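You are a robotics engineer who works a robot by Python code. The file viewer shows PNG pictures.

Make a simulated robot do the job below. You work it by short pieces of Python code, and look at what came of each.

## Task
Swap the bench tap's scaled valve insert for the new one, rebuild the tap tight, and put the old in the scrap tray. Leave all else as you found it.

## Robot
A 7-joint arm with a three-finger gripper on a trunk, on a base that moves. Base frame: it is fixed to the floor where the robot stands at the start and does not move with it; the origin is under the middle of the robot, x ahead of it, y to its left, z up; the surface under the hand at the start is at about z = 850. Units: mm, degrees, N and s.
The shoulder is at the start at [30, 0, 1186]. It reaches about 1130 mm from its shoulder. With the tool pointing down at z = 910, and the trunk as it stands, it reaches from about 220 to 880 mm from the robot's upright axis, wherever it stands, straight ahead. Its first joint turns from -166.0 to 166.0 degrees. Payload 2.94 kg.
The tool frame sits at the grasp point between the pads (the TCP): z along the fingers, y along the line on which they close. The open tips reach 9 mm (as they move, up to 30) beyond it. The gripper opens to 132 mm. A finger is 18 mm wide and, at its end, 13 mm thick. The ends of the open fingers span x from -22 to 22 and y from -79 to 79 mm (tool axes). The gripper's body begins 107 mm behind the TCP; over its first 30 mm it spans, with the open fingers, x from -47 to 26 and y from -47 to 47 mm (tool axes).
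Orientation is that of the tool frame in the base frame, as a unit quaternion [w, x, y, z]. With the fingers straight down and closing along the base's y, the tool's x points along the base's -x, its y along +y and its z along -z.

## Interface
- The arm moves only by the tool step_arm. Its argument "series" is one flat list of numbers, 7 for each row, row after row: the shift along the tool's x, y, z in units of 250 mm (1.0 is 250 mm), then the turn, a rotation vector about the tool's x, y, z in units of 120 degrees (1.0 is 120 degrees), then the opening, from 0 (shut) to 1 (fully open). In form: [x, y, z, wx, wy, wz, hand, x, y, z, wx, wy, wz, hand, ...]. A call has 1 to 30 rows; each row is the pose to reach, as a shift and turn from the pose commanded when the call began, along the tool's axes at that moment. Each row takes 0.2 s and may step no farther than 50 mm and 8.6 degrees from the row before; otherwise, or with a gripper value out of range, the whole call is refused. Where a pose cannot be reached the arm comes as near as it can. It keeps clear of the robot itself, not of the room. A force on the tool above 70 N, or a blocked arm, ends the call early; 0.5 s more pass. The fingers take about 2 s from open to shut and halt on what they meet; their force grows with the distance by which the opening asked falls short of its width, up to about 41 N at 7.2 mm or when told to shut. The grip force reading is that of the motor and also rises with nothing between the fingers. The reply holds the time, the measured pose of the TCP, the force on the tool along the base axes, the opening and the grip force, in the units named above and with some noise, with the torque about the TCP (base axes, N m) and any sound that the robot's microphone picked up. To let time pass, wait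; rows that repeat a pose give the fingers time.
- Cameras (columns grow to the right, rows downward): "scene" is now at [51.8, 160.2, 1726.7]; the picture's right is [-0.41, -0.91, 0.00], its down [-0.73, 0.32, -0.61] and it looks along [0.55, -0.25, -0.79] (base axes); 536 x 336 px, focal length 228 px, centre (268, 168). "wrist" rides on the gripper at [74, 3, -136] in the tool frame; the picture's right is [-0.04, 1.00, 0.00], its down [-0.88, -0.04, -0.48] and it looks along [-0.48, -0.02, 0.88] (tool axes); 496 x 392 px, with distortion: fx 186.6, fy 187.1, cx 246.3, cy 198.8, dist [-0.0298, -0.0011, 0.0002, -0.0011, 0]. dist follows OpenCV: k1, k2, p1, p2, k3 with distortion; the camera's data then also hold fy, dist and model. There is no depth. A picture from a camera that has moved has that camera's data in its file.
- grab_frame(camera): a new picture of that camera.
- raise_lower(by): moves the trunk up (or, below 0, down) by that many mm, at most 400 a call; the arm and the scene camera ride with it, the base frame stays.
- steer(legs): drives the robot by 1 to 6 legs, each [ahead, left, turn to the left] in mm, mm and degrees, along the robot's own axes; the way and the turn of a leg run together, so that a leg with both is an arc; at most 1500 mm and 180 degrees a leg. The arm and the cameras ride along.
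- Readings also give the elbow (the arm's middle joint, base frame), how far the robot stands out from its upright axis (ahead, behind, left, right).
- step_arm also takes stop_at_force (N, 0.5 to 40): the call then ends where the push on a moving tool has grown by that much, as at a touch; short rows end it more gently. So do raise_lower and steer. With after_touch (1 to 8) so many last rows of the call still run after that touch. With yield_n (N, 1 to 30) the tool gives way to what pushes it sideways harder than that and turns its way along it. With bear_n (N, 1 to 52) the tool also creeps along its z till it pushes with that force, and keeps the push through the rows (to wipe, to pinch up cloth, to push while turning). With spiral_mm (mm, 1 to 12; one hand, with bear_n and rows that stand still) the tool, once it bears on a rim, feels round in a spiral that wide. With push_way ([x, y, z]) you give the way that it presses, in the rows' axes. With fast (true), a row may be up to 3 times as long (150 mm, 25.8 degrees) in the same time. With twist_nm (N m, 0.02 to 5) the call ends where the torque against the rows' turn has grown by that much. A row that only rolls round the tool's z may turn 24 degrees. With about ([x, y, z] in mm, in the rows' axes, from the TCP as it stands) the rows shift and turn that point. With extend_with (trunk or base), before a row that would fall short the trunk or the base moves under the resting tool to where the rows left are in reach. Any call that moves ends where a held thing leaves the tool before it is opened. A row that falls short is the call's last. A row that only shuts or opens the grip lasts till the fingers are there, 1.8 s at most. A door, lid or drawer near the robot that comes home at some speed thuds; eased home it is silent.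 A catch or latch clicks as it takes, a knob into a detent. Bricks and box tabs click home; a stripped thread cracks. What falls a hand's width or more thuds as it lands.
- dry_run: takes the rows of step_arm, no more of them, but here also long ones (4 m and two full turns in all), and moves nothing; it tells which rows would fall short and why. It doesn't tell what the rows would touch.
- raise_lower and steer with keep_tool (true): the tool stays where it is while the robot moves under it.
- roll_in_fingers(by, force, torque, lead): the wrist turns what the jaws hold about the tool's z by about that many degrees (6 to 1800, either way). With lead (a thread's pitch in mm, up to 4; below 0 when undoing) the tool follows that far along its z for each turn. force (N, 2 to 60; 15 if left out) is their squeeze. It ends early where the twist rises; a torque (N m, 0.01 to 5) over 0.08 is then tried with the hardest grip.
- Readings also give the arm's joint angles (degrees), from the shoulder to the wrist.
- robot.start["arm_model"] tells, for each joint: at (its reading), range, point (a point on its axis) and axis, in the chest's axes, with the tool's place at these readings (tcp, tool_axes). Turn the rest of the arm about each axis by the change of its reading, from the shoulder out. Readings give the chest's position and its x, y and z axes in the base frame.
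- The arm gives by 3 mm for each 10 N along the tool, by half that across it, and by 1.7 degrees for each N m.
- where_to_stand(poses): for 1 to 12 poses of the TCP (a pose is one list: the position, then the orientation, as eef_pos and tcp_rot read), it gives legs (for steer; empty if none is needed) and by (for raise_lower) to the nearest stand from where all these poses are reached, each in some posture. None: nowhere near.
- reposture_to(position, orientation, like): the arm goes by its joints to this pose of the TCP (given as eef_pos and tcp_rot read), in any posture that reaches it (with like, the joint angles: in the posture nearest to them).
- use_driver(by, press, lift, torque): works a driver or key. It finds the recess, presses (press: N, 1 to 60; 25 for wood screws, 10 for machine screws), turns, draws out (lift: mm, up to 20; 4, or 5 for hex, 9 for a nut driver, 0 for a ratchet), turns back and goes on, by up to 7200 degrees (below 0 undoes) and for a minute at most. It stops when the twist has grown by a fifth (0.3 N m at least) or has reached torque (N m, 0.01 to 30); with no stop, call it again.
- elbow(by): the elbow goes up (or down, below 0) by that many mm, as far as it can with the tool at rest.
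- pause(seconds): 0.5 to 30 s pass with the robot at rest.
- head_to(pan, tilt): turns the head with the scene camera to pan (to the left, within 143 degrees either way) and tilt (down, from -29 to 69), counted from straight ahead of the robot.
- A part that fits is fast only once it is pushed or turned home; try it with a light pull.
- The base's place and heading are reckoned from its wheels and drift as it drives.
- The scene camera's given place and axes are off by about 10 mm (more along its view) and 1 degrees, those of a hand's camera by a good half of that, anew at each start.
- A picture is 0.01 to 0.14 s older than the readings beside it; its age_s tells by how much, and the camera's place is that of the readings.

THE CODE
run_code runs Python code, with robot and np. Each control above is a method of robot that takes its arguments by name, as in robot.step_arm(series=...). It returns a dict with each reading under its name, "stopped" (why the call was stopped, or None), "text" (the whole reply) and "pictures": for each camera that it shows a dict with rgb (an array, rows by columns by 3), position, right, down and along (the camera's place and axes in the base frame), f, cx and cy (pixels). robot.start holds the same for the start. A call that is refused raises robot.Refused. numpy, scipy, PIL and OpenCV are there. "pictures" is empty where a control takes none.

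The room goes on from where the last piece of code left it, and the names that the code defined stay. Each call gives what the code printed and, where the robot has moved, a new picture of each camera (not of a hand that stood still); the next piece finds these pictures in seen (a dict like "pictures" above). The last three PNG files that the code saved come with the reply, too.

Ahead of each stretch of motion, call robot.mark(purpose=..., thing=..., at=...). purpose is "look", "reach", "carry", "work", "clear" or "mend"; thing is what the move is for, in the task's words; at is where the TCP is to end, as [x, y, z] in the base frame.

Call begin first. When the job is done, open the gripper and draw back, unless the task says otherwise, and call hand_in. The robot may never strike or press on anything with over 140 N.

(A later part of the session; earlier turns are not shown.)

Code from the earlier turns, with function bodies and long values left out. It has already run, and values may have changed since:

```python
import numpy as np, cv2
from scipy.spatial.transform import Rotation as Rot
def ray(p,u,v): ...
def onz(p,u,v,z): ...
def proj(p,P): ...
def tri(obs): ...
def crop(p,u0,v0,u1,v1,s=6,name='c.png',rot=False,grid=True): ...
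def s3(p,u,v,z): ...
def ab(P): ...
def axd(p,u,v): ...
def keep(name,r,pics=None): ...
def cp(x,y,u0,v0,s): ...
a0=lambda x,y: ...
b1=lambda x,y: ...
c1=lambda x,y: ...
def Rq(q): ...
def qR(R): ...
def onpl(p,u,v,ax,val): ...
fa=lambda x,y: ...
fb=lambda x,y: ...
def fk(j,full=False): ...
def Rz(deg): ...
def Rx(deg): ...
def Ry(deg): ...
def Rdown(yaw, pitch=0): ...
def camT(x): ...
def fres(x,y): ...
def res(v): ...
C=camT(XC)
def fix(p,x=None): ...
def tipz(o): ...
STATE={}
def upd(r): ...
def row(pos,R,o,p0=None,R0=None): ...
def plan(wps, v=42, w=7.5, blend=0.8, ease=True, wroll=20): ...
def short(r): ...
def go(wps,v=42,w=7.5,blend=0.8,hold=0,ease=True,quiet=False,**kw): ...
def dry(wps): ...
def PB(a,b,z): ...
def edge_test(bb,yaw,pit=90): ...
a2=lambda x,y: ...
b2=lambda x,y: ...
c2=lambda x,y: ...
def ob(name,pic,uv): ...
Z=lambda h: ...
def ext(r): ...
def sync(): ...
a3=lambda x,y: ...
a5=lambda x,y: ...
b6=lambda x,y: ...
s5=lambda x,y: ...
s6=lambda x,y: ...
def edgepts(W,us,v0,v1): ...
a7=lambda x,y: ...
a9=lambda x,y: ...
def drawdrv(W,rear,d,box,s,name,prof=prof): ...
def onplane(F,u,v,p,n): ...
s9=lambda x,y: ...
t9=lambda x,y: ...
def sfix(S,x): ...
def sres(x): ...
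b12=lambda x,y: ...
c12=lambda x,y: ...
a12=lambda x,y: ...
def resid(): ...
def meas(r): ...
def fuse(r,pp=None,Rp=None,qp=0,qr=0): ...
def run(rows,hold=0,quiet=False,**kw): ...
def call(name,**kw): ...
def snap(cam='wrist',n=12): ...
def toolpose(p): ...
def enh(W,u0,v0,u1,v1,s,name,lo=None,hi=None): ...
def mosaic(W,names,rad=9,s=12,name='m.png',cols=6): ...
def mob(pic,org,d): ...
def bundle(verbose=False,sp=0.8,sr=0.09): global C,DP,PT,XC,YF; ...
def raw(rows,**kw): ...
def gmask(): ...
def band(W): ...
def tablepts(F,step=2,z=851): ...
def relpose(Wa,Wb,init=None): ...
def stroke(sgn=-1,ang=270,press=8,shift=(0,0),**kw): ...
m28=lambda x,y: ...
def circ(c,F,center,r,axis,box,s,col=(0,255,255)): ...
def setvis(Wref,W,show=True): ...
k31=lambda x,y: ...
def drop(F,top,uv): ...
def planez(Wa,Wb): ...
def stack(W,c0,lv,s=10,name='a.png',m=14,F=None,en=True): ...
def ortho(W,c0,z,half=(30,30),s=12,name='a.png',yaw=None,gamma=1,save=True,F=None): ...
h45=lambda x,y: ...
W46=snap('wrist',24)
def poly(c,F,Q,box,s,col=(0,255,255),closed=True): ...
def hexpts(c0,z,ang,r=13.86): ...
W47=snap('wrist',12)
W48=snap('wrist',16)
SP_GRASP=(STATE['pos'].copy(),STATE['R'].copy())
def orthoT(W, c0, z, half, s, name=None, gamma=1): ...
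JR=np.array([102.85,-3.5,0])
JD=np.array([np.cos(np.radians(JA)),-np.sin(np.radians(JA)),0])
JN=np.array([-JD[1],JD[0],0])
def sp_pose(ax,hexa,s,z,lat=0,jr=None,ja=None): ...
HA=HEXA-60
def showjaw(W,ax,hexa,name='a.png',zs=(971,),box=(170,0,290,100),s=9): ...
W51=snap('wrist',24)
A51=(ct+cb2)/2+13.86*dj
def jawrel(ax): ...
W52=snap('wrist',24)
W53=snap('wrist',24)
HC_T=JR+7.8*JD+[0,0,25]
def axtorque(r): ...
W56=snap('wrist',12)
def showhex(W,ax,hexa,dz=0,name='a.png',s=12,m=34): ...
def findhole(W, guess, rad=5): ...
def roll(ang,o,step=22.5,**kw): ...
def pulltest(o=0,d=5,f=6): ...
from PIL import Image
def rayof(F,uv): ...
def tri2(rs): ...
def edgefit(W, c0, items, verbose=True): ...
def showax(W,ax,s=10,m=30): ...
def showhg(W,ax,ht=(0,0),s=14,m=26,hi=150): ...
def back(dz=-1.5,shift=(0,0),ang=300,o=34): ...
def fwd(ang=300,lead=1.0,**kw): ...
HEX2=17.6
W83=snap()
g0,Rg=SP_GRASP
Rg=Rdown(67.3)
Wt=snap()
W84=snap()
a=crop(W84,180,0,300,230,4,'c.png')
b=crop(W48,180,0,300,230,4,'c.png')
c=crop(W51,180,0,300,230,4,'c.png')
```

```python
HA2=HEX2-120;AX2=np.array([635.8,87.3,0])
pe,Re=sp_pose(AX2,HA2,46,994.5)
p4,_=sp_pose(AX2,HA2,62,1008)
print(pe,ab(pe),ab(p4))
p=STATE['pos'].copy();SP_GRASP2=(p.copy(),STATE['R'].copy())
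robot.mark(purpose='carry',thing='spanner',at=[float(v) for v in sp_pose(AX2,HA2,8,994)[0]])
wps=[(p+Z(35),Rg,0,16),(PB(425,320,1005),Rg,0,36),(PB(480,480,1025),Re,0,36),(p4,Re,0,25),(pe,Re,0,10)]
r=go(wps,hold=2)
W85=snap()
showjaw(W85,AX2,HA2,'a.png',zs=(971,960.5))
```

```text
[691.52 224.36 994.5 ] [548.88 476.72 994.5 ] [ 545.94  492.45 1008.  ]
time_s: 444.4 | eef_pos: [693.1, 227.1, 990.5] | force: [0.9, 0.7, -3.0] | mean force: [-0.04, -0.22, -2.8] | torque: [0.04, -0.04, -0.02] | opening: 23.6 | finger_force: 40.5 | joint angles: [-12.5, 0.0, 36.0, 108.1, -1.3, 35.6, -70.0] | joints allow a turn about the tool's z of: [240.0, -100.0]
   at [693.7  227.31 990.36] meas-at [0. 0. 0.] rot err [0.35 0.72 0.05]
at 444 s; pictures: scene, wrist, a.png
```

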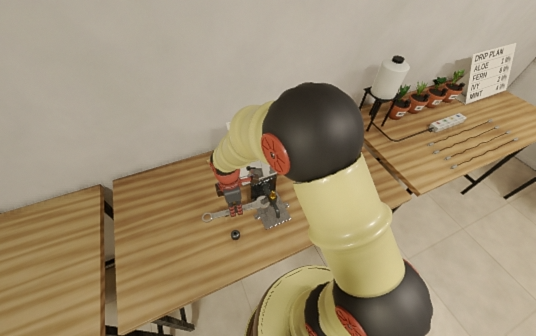

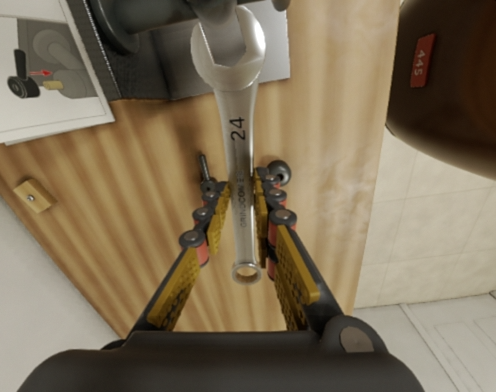

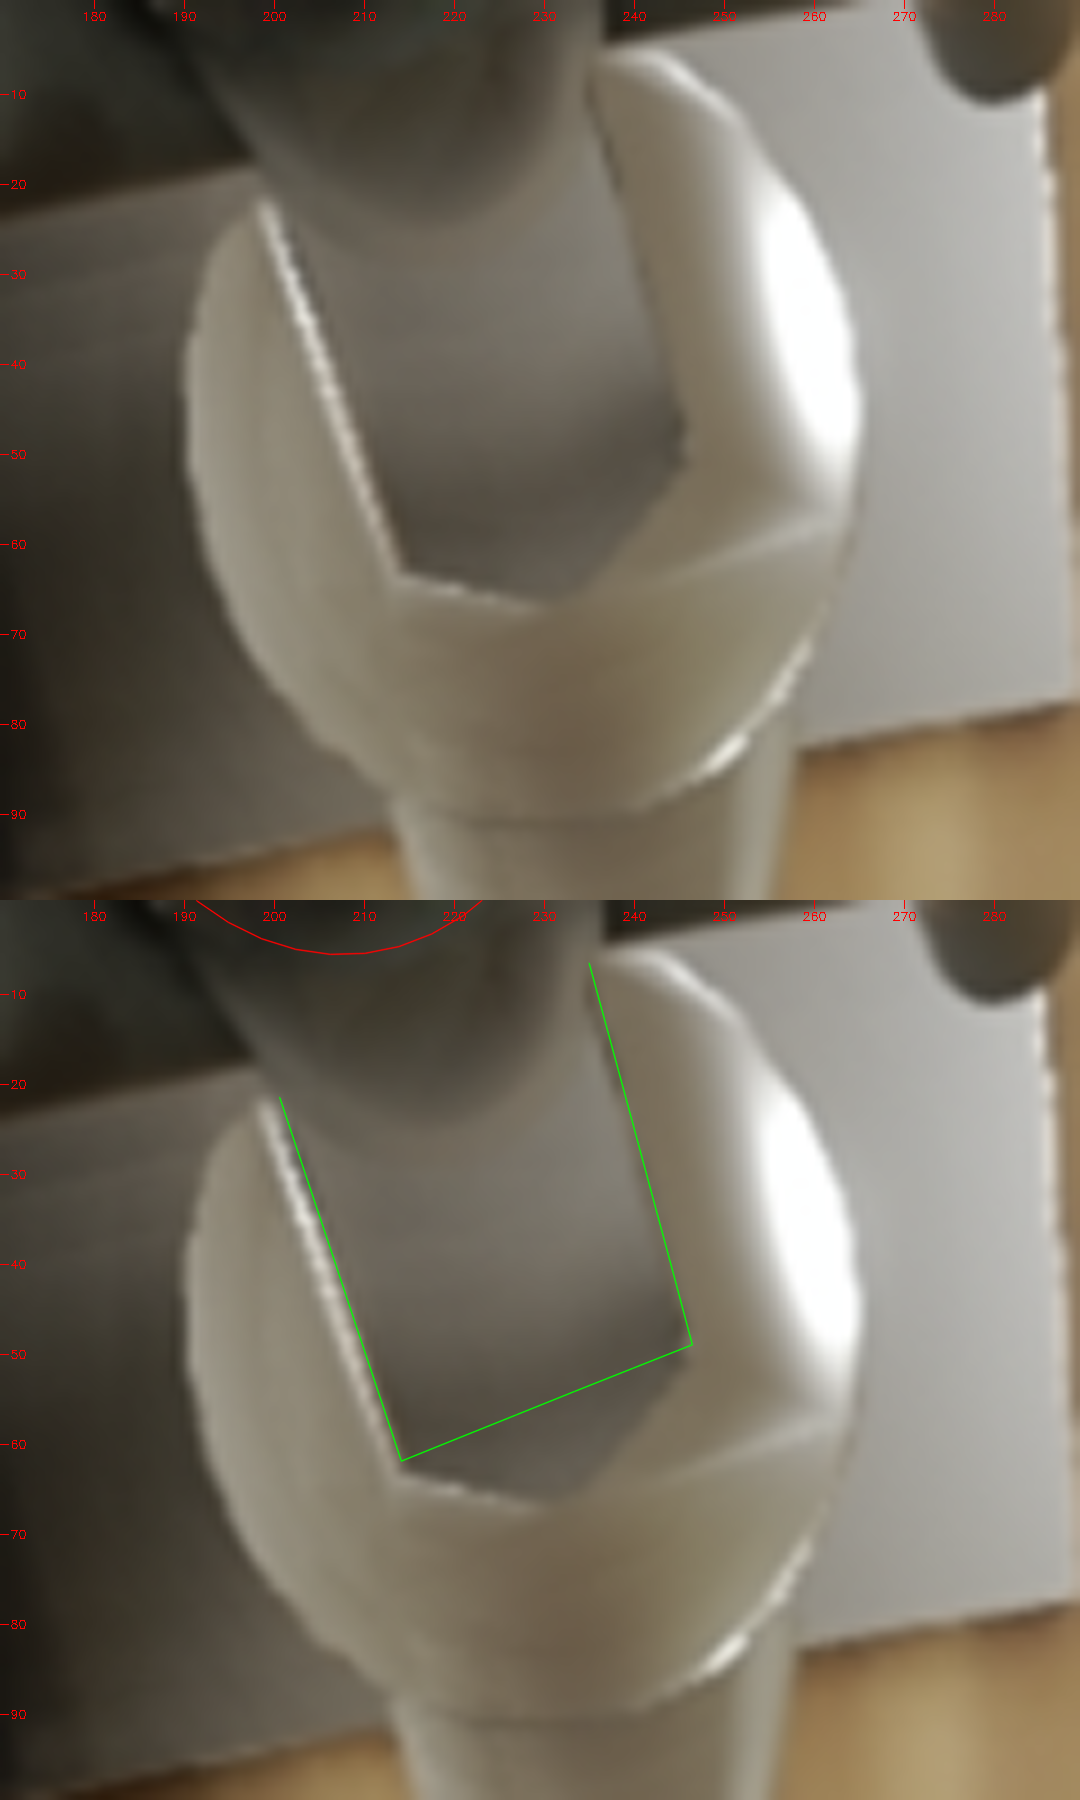

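```python
pe,Re=sp_pose(AX2,HA2,34,995.0)
pm,_=sp_pose(AX2,HA2,44,995.0)
r=go([(pm,Re,0,4),(pe,Re,0,4)],ease=False,blend=0,stop_at_force=3,hold=1)
W86=snap()
x=relpose(W85,W86);print(x[0],np.degrees(Rot.from_matrix(Re.T@x[1]).as_rotvec()),x[3])
x=relpose(W52,W86);print(x[0],np.degrees(Rot.from_matrix(Re.T@x[1]).as_rotvec()),x[3])
showjaw(W86,AX2,HA2,'a.png',zs=(971,960.5),box=(170,0,290,75))
showjaw(W52,A51,HA,'b.png',zs=(971,960.5),box=(170,0,290,75))
```

```text
time_s: 445.8 | eef_pos: [686.8, 212.2, 994.0] | force: [-0.9, 0.4, -2.1] | torque: [0.03, -0.05, 0.01] | opening: 23.6 | finger_force: 40.9 | joint angles: [-10.1, -0.4, 35.8, 108.3, 0.0, 36.1, -73.5] | joints allow a turn about the tool's z of: [240.0, -90.0]
   at [688.42 212.4  994.95] meas-at [-0.5 -0.2 -0. ] rot err [0.01 0.03 0.05]
[689.51 212.59 994.4 ] [-0.05  0.07  0.08] 0.04579108277858709
[687.74 214.22 993.76] [0.4  0.14 0.02] 0.06190055926054035
at 446 s; pictures: scene, wrist, a.png, b.png
```

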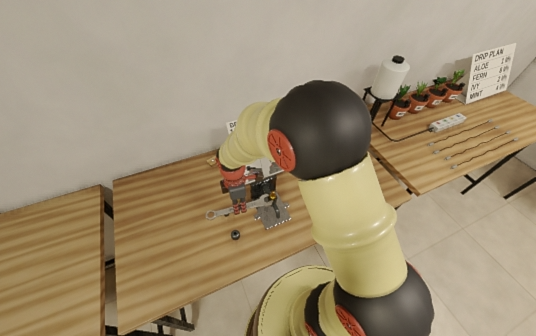

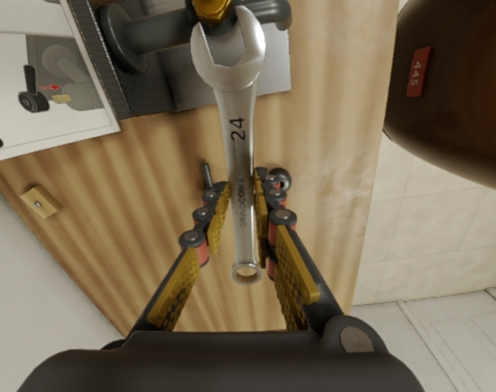

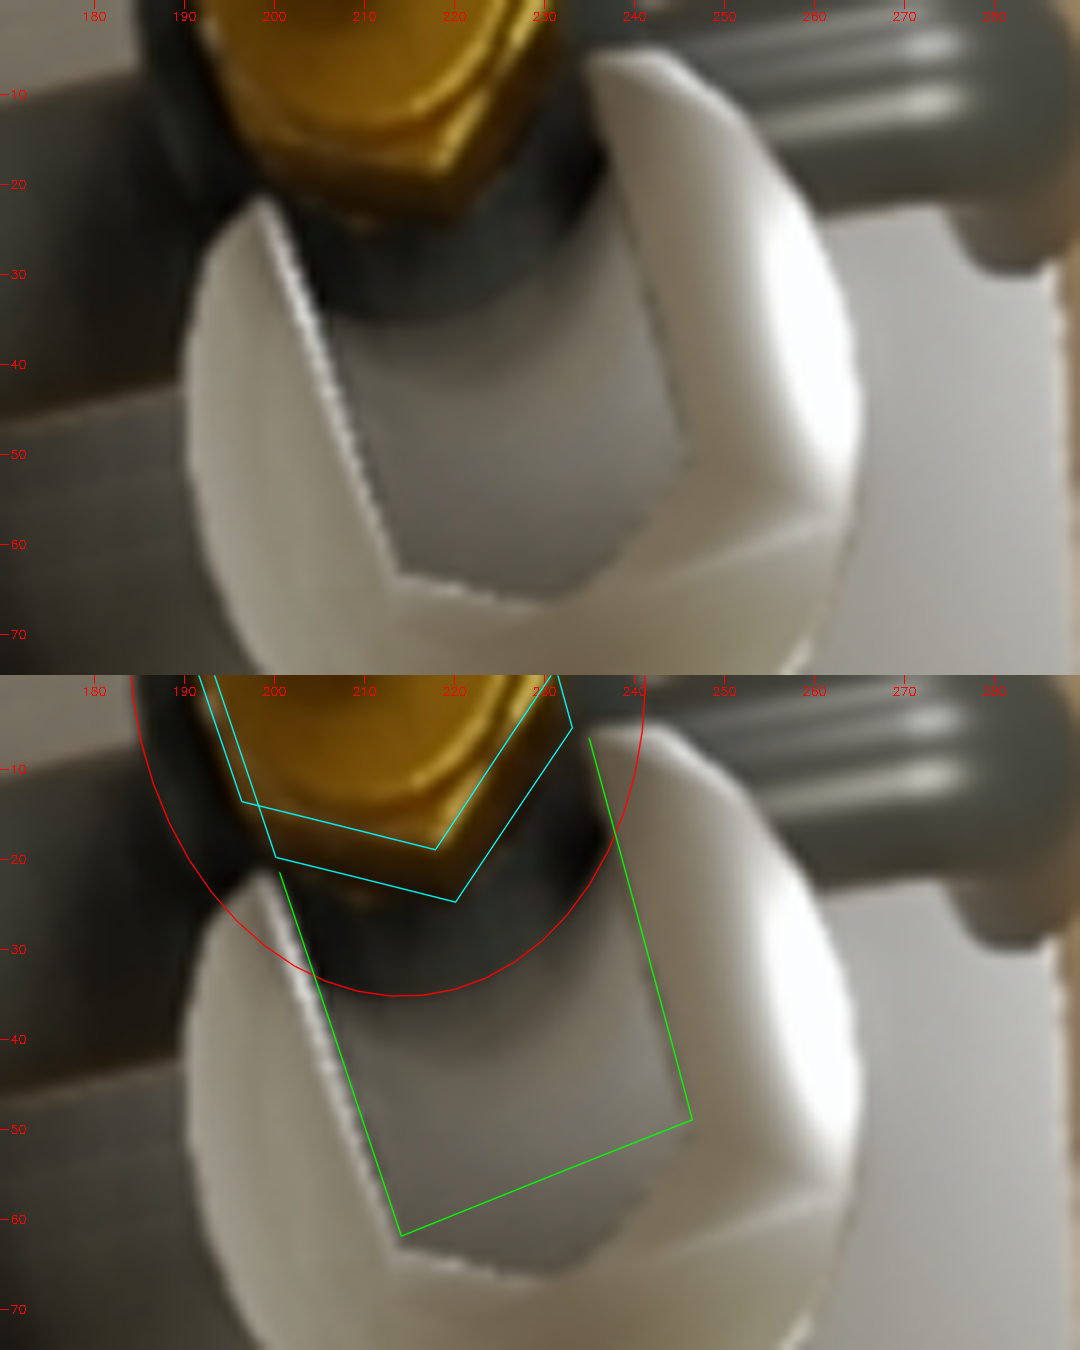

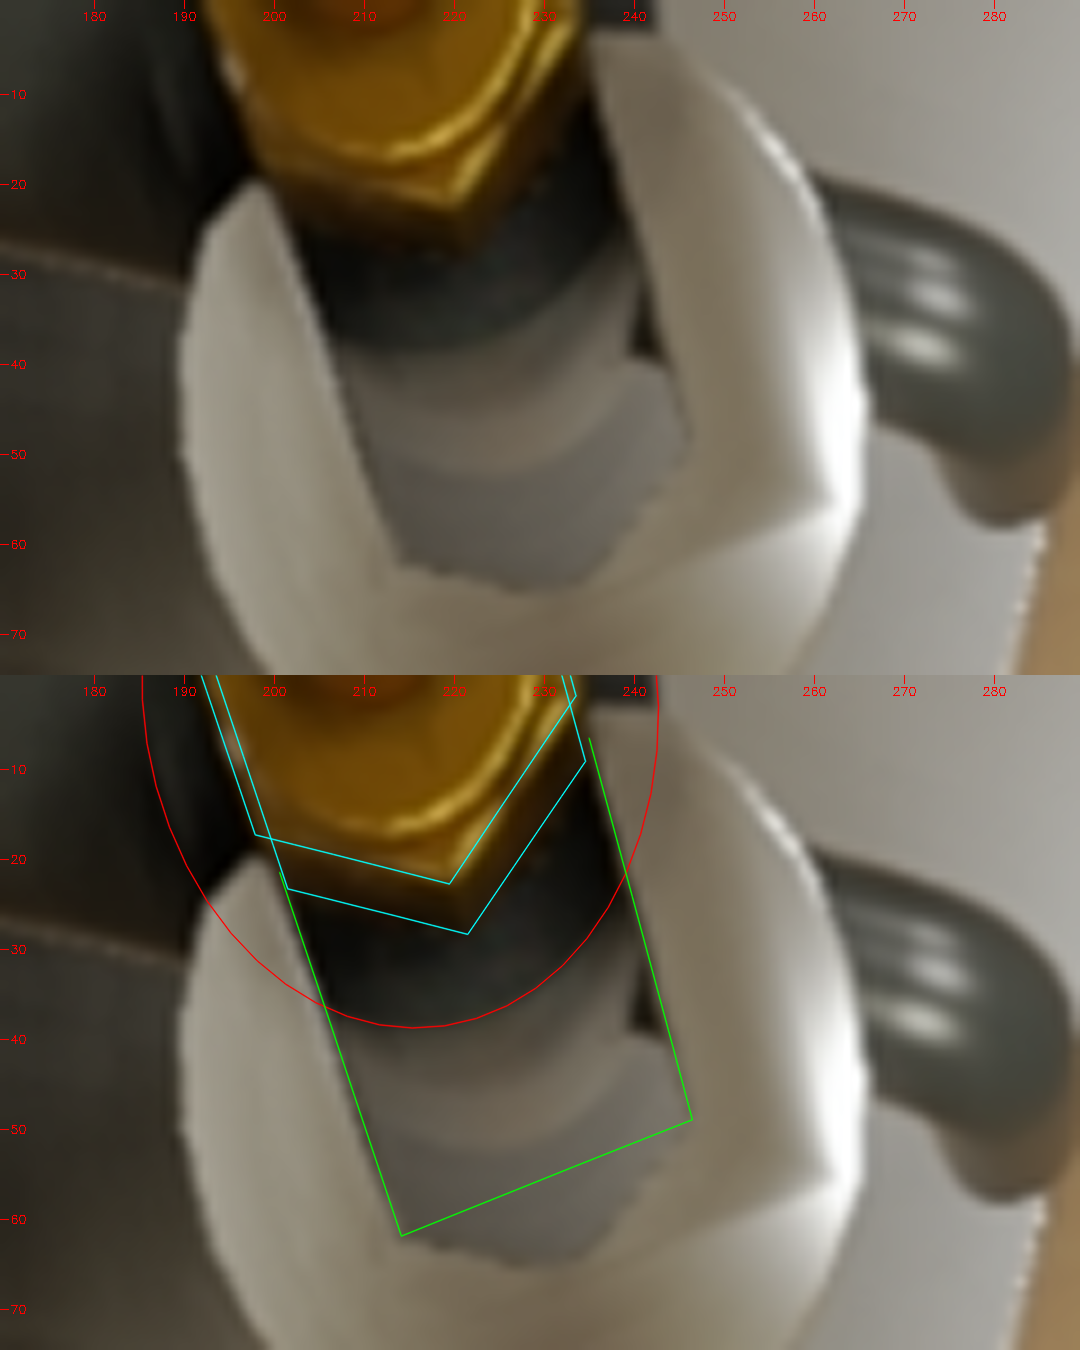

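```python
pa,Re=sp_pose(AX2,HA2,30,994.8,-0.2);pe,_=sp_pose(AX2,HA2,7,994.8,-0.2)
r=go([(pa,Re,0,2.5),(pe,Re,0,3)],ease=False,blend=0,stop_at_force=6)
W87=snap()
showjaw(W87,AX2,HA2,'a.png',zs=(971,),box=(170,0,290,90))
showjaw(W53,A51,HA,'b.png',zs=(971,),box=(170,0,290,90))
d=(AX2-STATE['pos'])@STATE['R']-JR;print('s',d@JD,'lat',d@JN)
```

```text
time_s: 448.0 | eef_pos: [685.7, 196.5, 992.4] | force: [0.2, -0.8, -2.8] | torque: [0.06, -0.03, 0.11] | opening: 23.6 | finger_force: 41.2 | joint angles: [-8.0, -0.2, 35.8, 108.3, 0.1, 36.0, -75.8] | joints allow a turn about the tool's z of: [240.0, -90.0] | stopped in row 8: the force on the tool changed by as much as was asked; the commanded pose now lies on the row's line, as far along as the tool got
   at [685.22 196.88 994.03] meas-at [ 0.1 -0.  -1.4] rot err [-0.02 -0.01 -0.06]
s 18.083898348973374 lat -0.32277486926921545
at 448 s; pictures: scene, wrist, a.png, b.png
```

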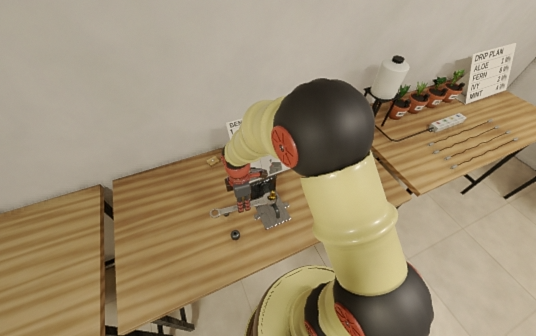

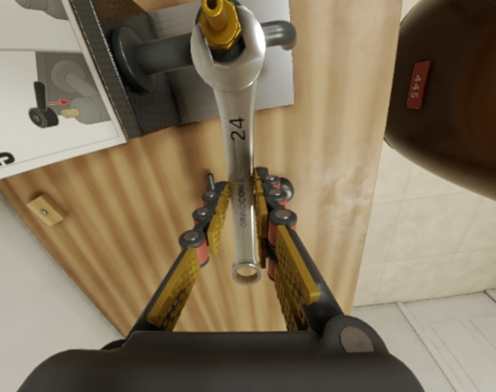

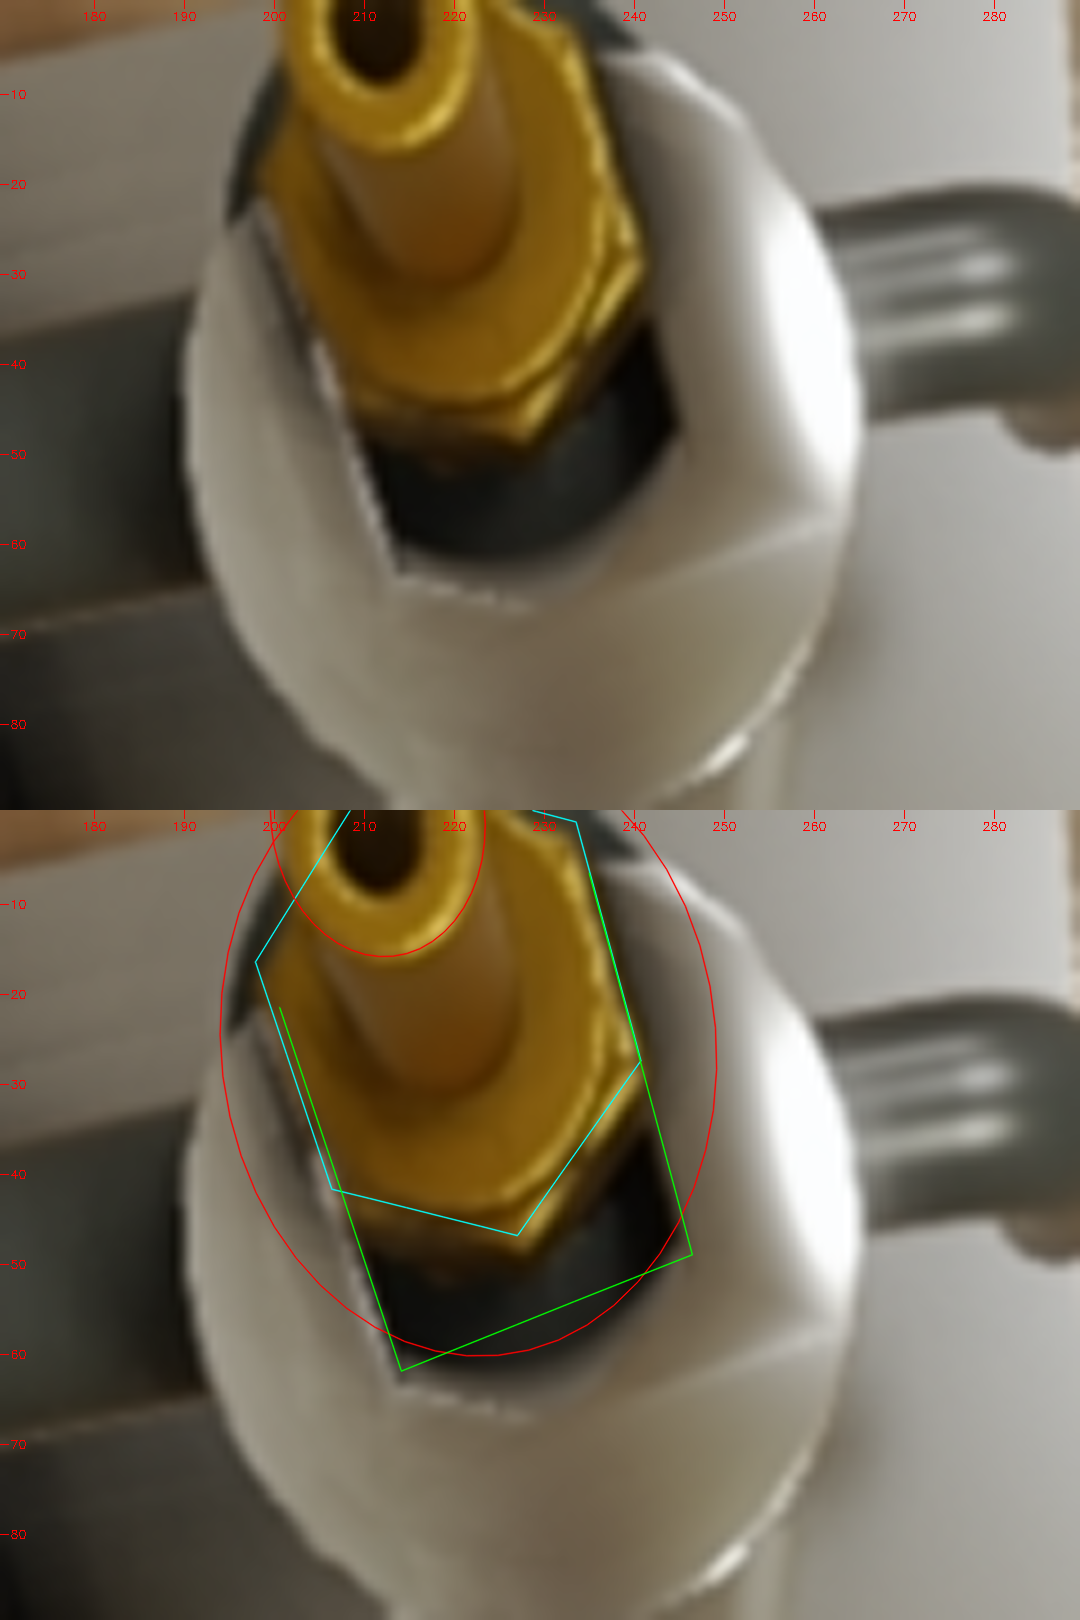

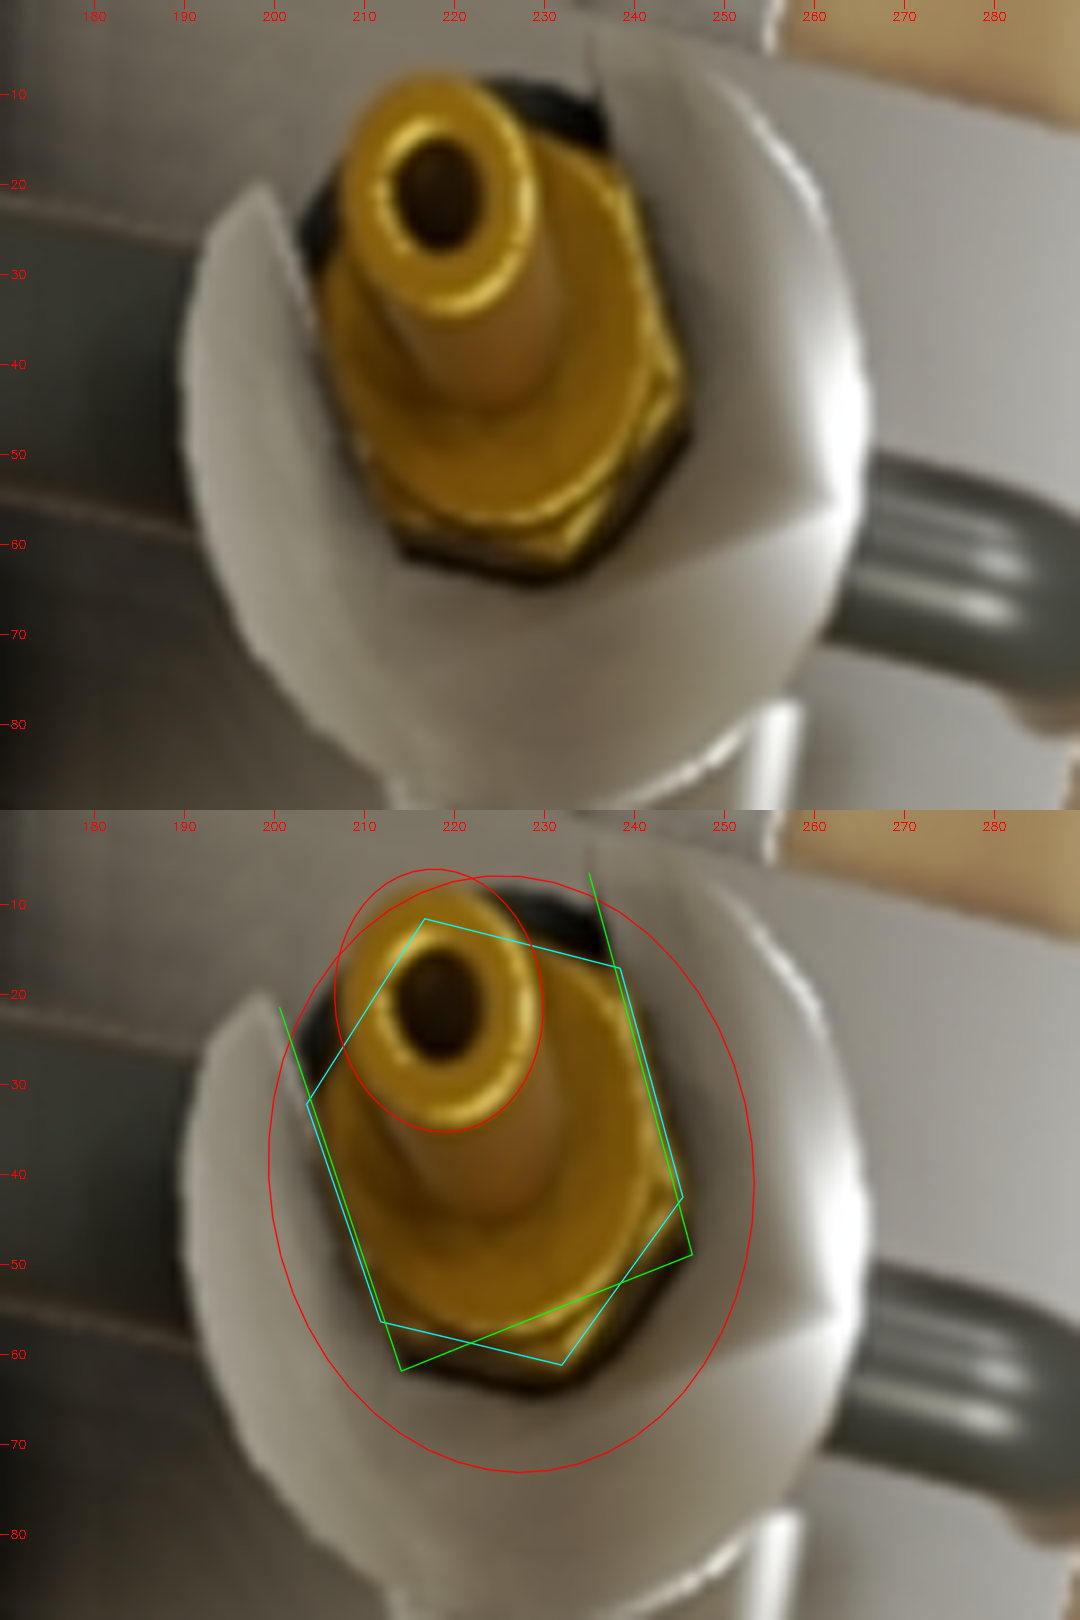

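```python
pa,Re=sp_pose(AX2,HA2,16,995.0,-0.5);pe,_=sp_pose(AX2,HA2,7.5,995.0,-0.5)
r=go([(pa,Re,0,1.5),(pe,Re,0,2)],ease=False,blend=0,stop_at_force=12,hold=2)
W88=snap()
showjaw(W88,AX2,HA2,'a.png',zs=(971,),box=(170,0,290,90))
d=(AX2-STATE['pos'])@STATE['R']-JR;print('s',d@JD,'lat',d@JN, 'axtorque',axtorque(r))
```

```text
time_s: 449.7 | eef_pos: [682.7, 185.9, 995.2] | force: [2.2, 4.7, -3.8] | mean force: [2.95, 4.57, -3.26] | torque: [0.29, -0.17, 0.16] | opening: 23.6 | finger_force: 41.1 | joint angles: [-6.4, -0.4, 35.7, 108.3, 0.9, 36.2, -77.9] | joints allow a turn about the tool's z of: [250.0, -90.0]
   at [682.94 186.45 994.99] meas-at [0. 0. 0.] rot err [ 0.01 -0.41  0.19]
s 14.030153525900907 lat 1.5434608488467423 axtorque 0.08489704366060666
at 450 s; pictures: scene, wrist, a.png
```

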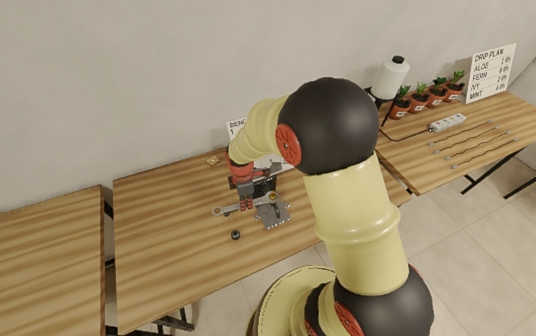

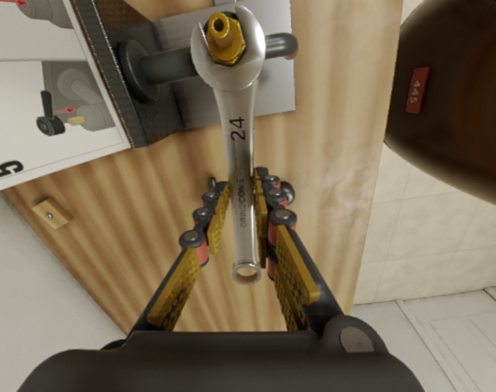

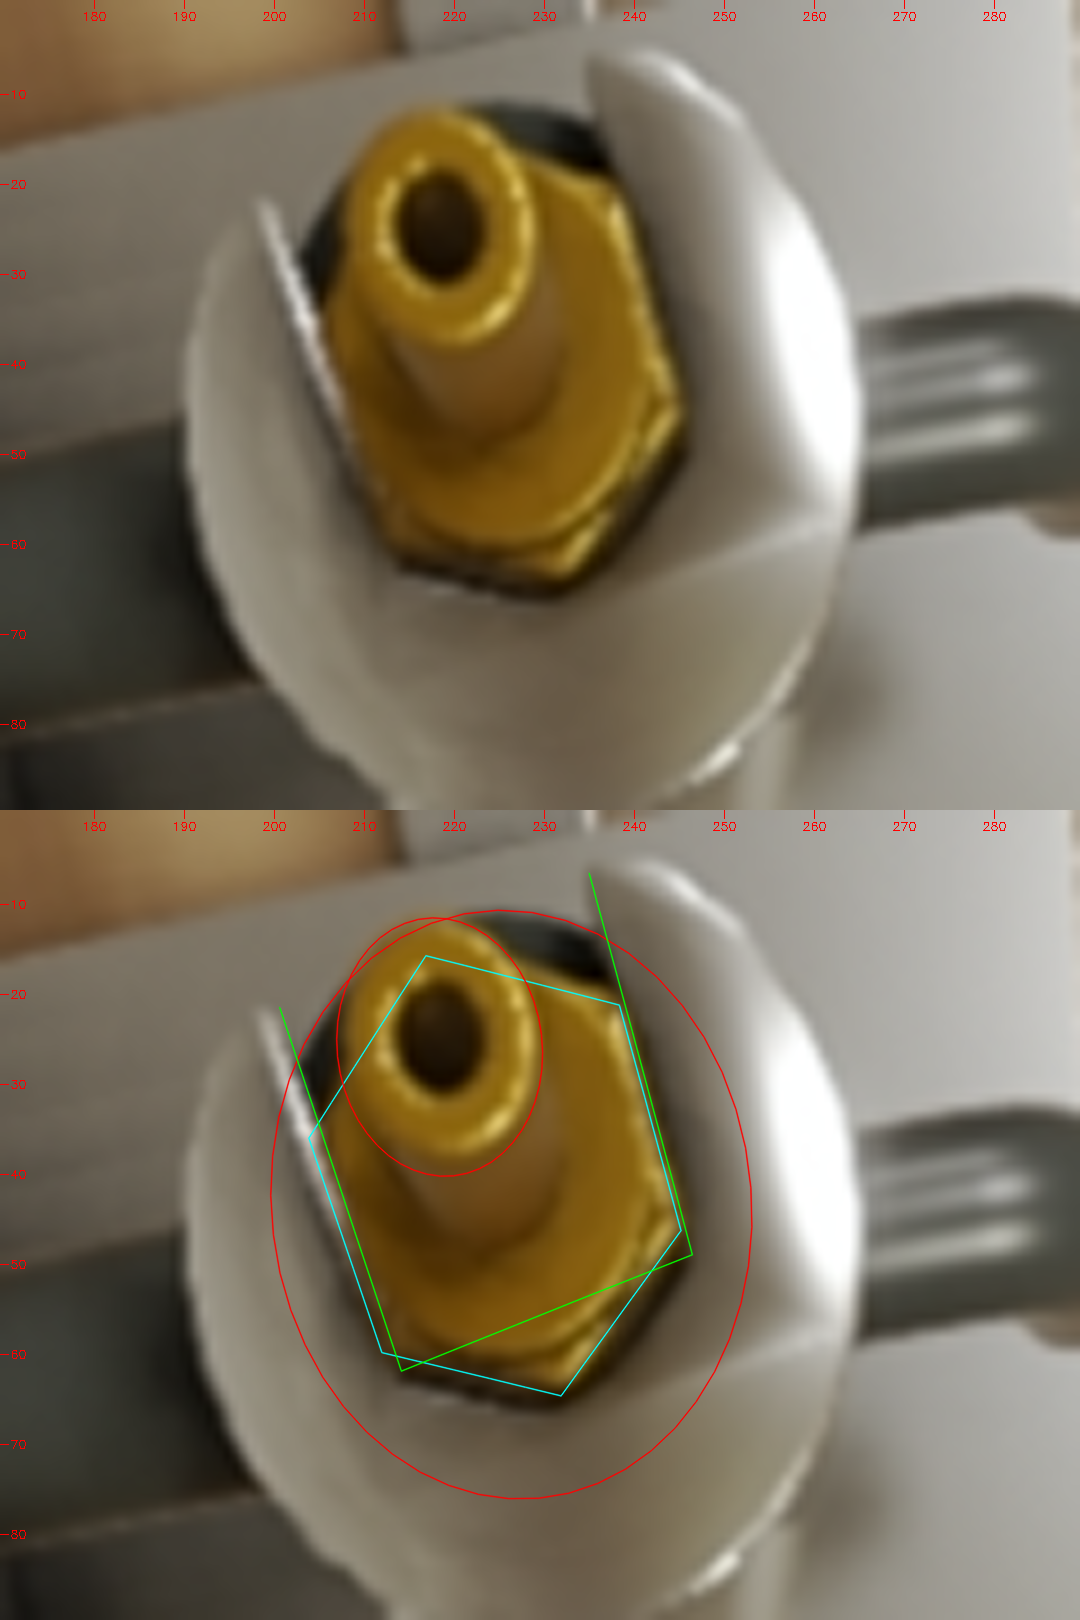

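```python
robot.mark(purpose='work',thing='headgear',at=[float(v) for v in sp_pose(AX2,HA2-10,8,994.5)[0]])
def yawnow(): R=STATE['meas'][1];return np.degrees(np.arctan2(-R[1,0],-R[0,0]))
def turn(ang,step=1.0,hold=3,**kw):
    n=max(1,int(np.ceil(abs(ang)/step)))
    r=raw([[0,0,0,0,0,ang*k/n,0] for k in range(1,n+1)]+[[0,0,0,0,0,ang,0]]*hold,about=[float(v) for v in HC_T],**kw)
    print('   axis torque',round(axtorque(r),2),'yaw',round(yawnow(),2));return r
print(yawnow());TT=0
for i in range(4):
    r=turn(2.5,step=1.25,hold=2);TT+=2.5
    if abs(axtorque(r))>1.2 or r['stopped']: break
W89=snap();print(TT)
crop(W89,170,0,290,130,7,'a.png');
```

```text
61.40941971475668
time_s: 450.7 | eef_pos: [687.4, 185.0, 995.0] | force: [4.5, 5.8, -4.1] | mean force: [2.95, 5.7, -2.84] | torque: [0.13, -0.13, 0.23] | opening: 23.6 | finger_force: 40.9 | joint angles: [-6.3, 0.2, 35.6, 107.6, 0.8, 36.5, -75.5] | joints allow a turn about the tool's z of: [240.0, -90.0]
   at [687.9 184.8 995. ] yaw 59.1 lean [0.1  0.26]
   axis torque 0.24 yaw 59.11
time_s: 451.6 | eef_pos: [690.7, 183.4, 995.9] | force: [3.6, 2.8, -3.5] | mean force: [3.18, 3.52, -3.79] | torque: [0.25, -0.02, 0.3] | opening: 23.6 | finger_force: 41.2 | joint angles: [-6.2, 0.6, 35.5, 107.1, 0.7, 36.6, -73.4] | joints allow a turn about the tool's z of: [240.0, -100.0]
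   at [691.3 183.2 995.1] yaw 56.9 lean [0.17 0.27]
   axis torque 0.19 yaw 56.9
time_s: 452.5 | eef_pos: [696.0, 180.6, 994.2] | force: [3.6, 6.4, -4.1] | mean force: [3.59, 5.69, -2.6] | torque: [0.17, -0.17, 0.16] | opening: 23.6 | finger_force: 40.8 | joint angles: [-6.1, 1.4, 35.3, 106.2, 0.4, 37.1, -70.4] | joints allow a turn about the tool's z of: [240.0, -100.0]
   at [696.8 180.7 993.7] yaw 54.0 lean [-0.14  0.18]
   axis torque 0.17 yaw 54.05
time_s: 453.4 | eef_pos: [699.3, 177.5, 995.2] | force: [5.1, 7.2, -4.8] | mean force: [4.37, 7.24, -4.15] | torque: [0.28, -0.21, 0.18] | opening: 23.6 | finger_force: 40.6 | joint angles: [-5.5, 1.8, 35.1, 105.7, 1.4, 37.3, -69.3] | joints allow a turn about the tool's z of: [240.0, -100.0]
   at [700.4 177.6 994.9] yaw 51.6 lean [0.15 0.64]
   axis torque 0.25 yaw 51.63
10.0
at 453 s; pictures: scene, wrist, a.png
```

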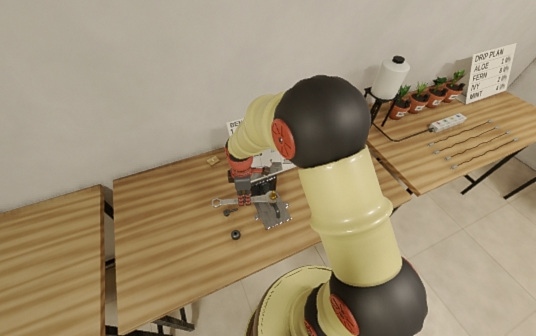

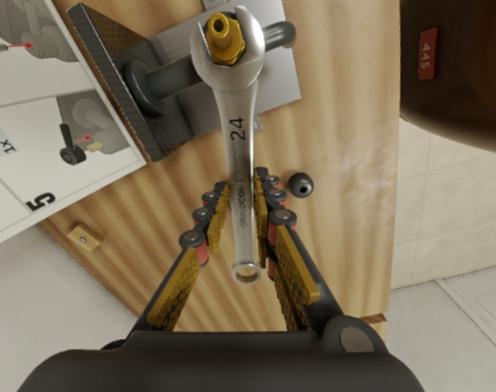

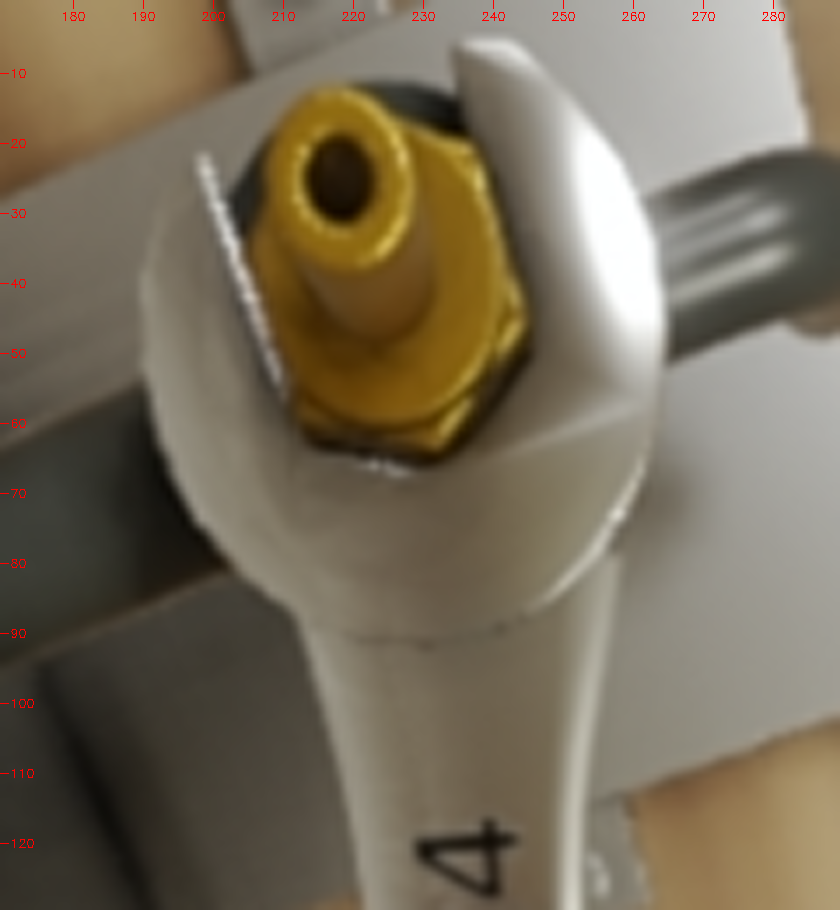

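```python
robot.mark(purpose='work',thing='headgear',at=[float(v) for v in sp_pose(AX2,HA2-32,8,994.5)[0]])
n=28;ang=22
r=raw([[-0.5*min(1,k/5),0,0,0,0,ang*k/n,0] for k in range(1,n+1)]+[[-0.5,0,0,0,0,ang,0]]*2,about=[float(v) for v in HC_T],stop_at_force=9)
print('   axis torque',round(axtorque(r),2),'yaw',round(yawnow(),2))
W90=snap()
crop(W90,170,0,290,130,7,'a.png');
```

```text
time_s: 459.9 | eef_pos: [729.2, 146.5, 994.4] | force: [3.5, 2.5, -2.3] | mean force: [3.39, 3.1, -3.16] | torque: [0.17, -0.08, 0.24] | opening: 23.6 | finger_force: 41.4 | joint angles: [-3.5, 6.3, 33.8, 100.3, 0.4, 39.4, -48.4] | joints allow a turn about the tool's z of: [220.0, -120.0]
   at [729.6 146.8 993.9] yaw 29.5 lean [0.08 0.15]
   axis torque 0.33 yaw 29.5
at 460 s; pictures: scene, wrist, a.png
```

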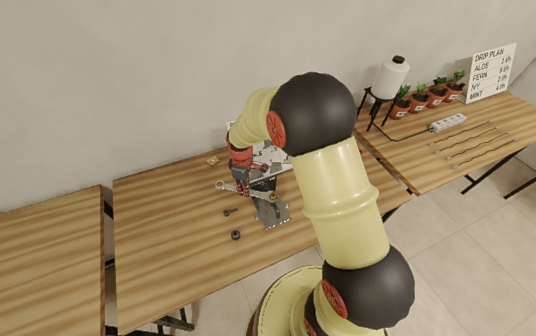

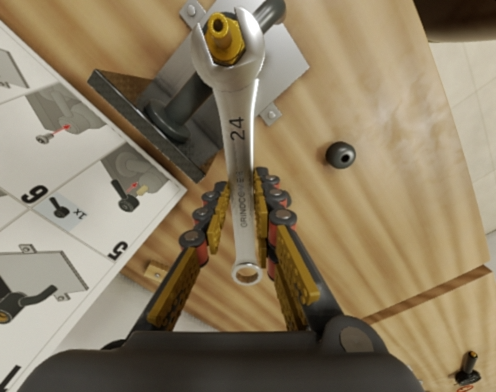

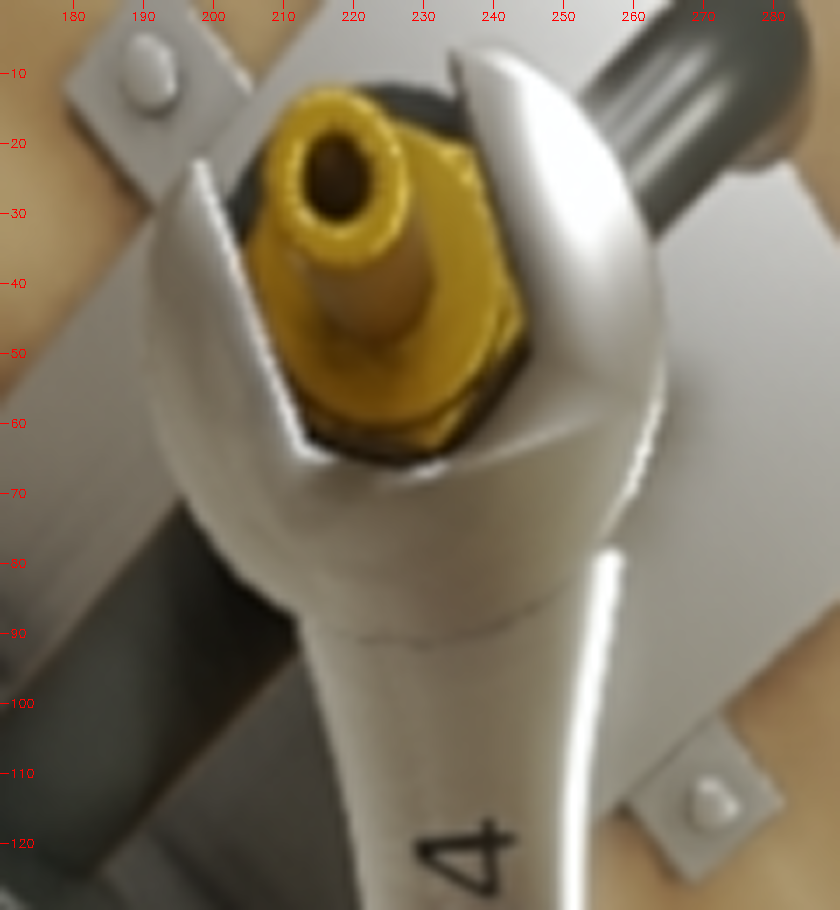

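```python
o,dv=ray(C,246.5,272);ring=o+dv*(25-o[2])/dv[2];print('ring in tool',ring)
robot.mark(purpose='work',thing='headgear',at=[float(v) for v in sp_pose(AX2,HA2-54,8,994.5)[0]])
n=28;ang=22
r=raw([[0,0,0,0,0,ang*k/n,0] for k in range(1,n+1)]+[[0,0,0,0,0,ang,0]]*2,about=[float(v) for v in HC_T],stop_at_force=9)
print('   axis torque',round(axtorque(r),2),'yaw',round(yawnow(),2),'ring end',ab(STATE['pos']+STATE['R']@(ring+[-20,0,0])))
W91=snap()
crop(W91,170,0,290,130,7,'a.png');
```

```text
ring in tool [-109.12    1.06   25.  ]
time_s: 466.0 | eef_pos: [745.3, 107.0, 994.5] | force: [4.5, 2.4, -3.8] | mean force: [4.48, 2.54, -3.72] | torque: [0.18, -0.14, 0.25] | opening: 23.6 | finger_force: 40.9 | joint angles: [0.0, 9.6, 32.7, 96.3, 0.4, 41.0, -30.2] | joints allow a turn about the tool's z of: [200.0, -140.0]
   at [744.4 107.2 994.5] yaw 7.8 lean [0.14 0.05]
   axis torque 0.43 yaw 7.83 ring end [753.7  456.66 969.77]
at 466 s; pictures: scene, wrist, a.png
```

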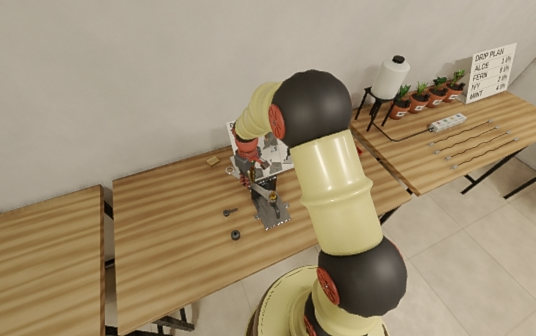

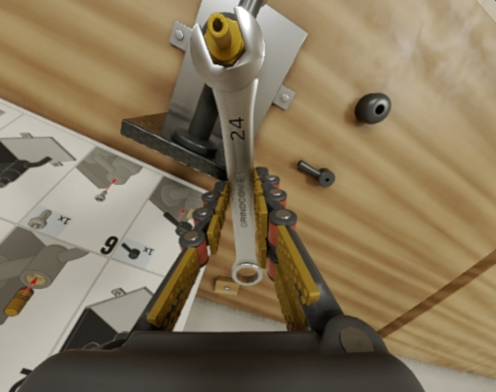

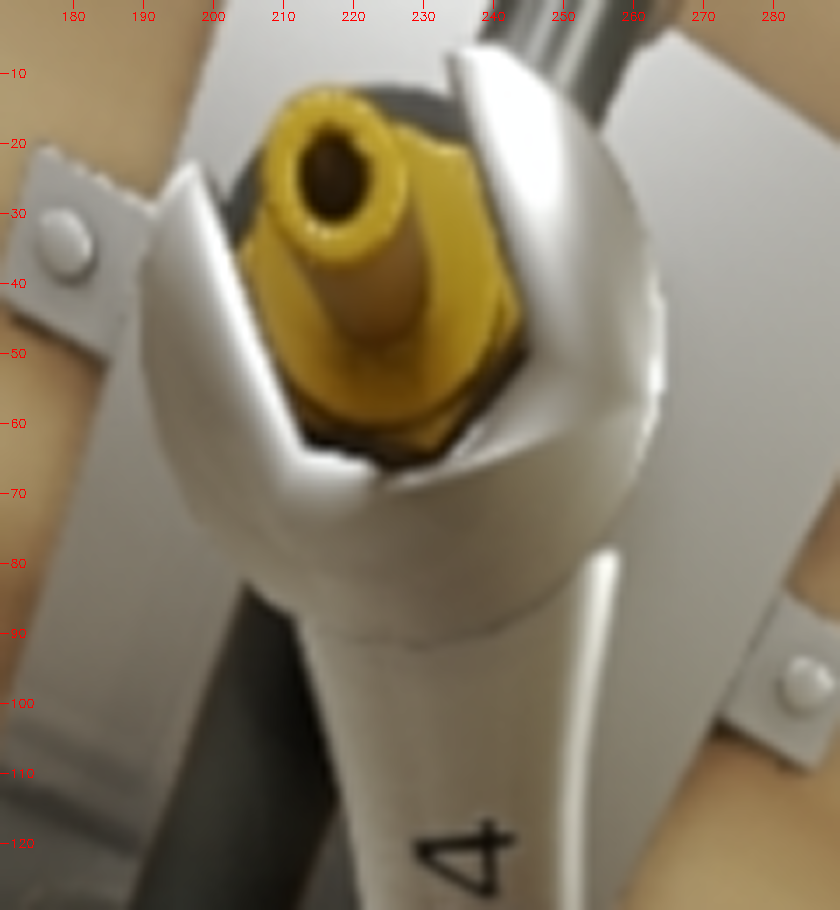

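```python
def rebite(back_ang=120,lag=1.2,z=995.3,s_out=39):
    global AX3,HA3
    p,R=STATE['pos'].copy(),STATE['R'].copy()
    AX3=p+R@HC_T;AX3[2]=0;y=np.degrees(np.arctan2(-R[1,0],-R[0,0]));h=y+196+lag-360
    HA3=h+back_ang
    wps=[sp_pose(AX3,h,9,z)+(0,2),sp_pose(AX3,h,30,z)+(0,7),sp_pose(AX3,h,s_out+1,z)+(0,10)]
    for k in np.arange(10,back_ang+1,10): wps.append(sp_pose(AX3,h+k,s_out+4*np.sin(np.pi*k/back_ang)+1,z)+(0,30))
    wps.append(sp_pose(AX3,HA3,35,z)+(0,4))
    return wps
wps=rebite();print(AX3,HA3,ab(wps[-1][0]),len(plan(wps,blend=0.5)))
dry(wps[2::3]+wps[-1:])
```

```text
[635.9  86.6   0. ] -34.97239323698528 [424.79 380.59 995.3 ] 24
every row is in reach
at 466 s; pictures: scene, wrist
```

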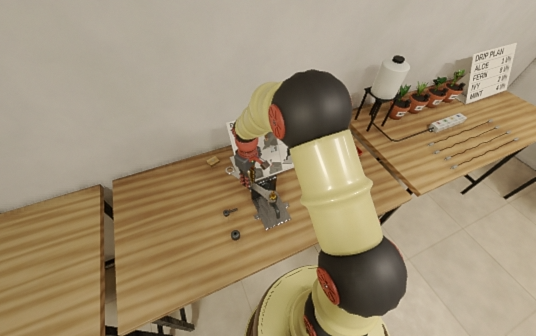

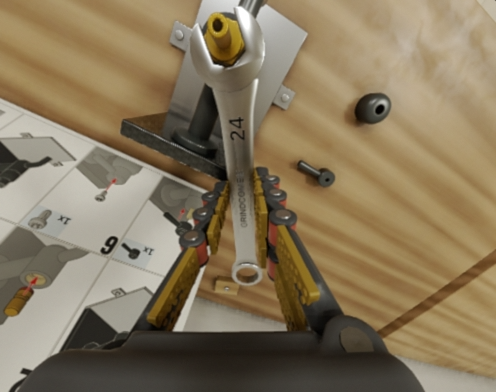

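```python
robot.mark(purpose='work',thing='headgear',at=[float(v) for v in sp_pose(AX3,HA3,8,995)[0]])
r=go(wps,blend=0.5,hold=2)
W92=snap()
showjaw(W92,AX3,HA3,'a.png',zs=(971,960.5),box=(170,0,290,75))
def jawoff(ax):
    d=(np.r_[ax[:2],966]-STATE['pos'])@STATE['R']-JR;return d@JD,d@JN
print(jawoff(AX3))
```

```text
time_s: 471.3 | eef_pos: [539.0, 186.1, 995.6] | force: [0.3, 0.4, -2.9] | mean force: [0.53, -0.17, -2.6] | torque: [0.03, -0.02, -0.02] | opening: 23.6 | finger_force: 40.9 | joint angles: [0.3, -16.3, 38.0, 127.2, -0.4, 31.3, -150.5] | joints allow a turn about the tool's z of: [320.0, -20.0]
   at [539.05 186.34 995.  ] meas-at [-0.   0.1 -0. ] rot err [-0.3  -0.15  0.57]
(np.float64(37.0618824309599), np.float64(-0.24512695021000735))
at 471 s; pictures: scene, wrist, a.png
```

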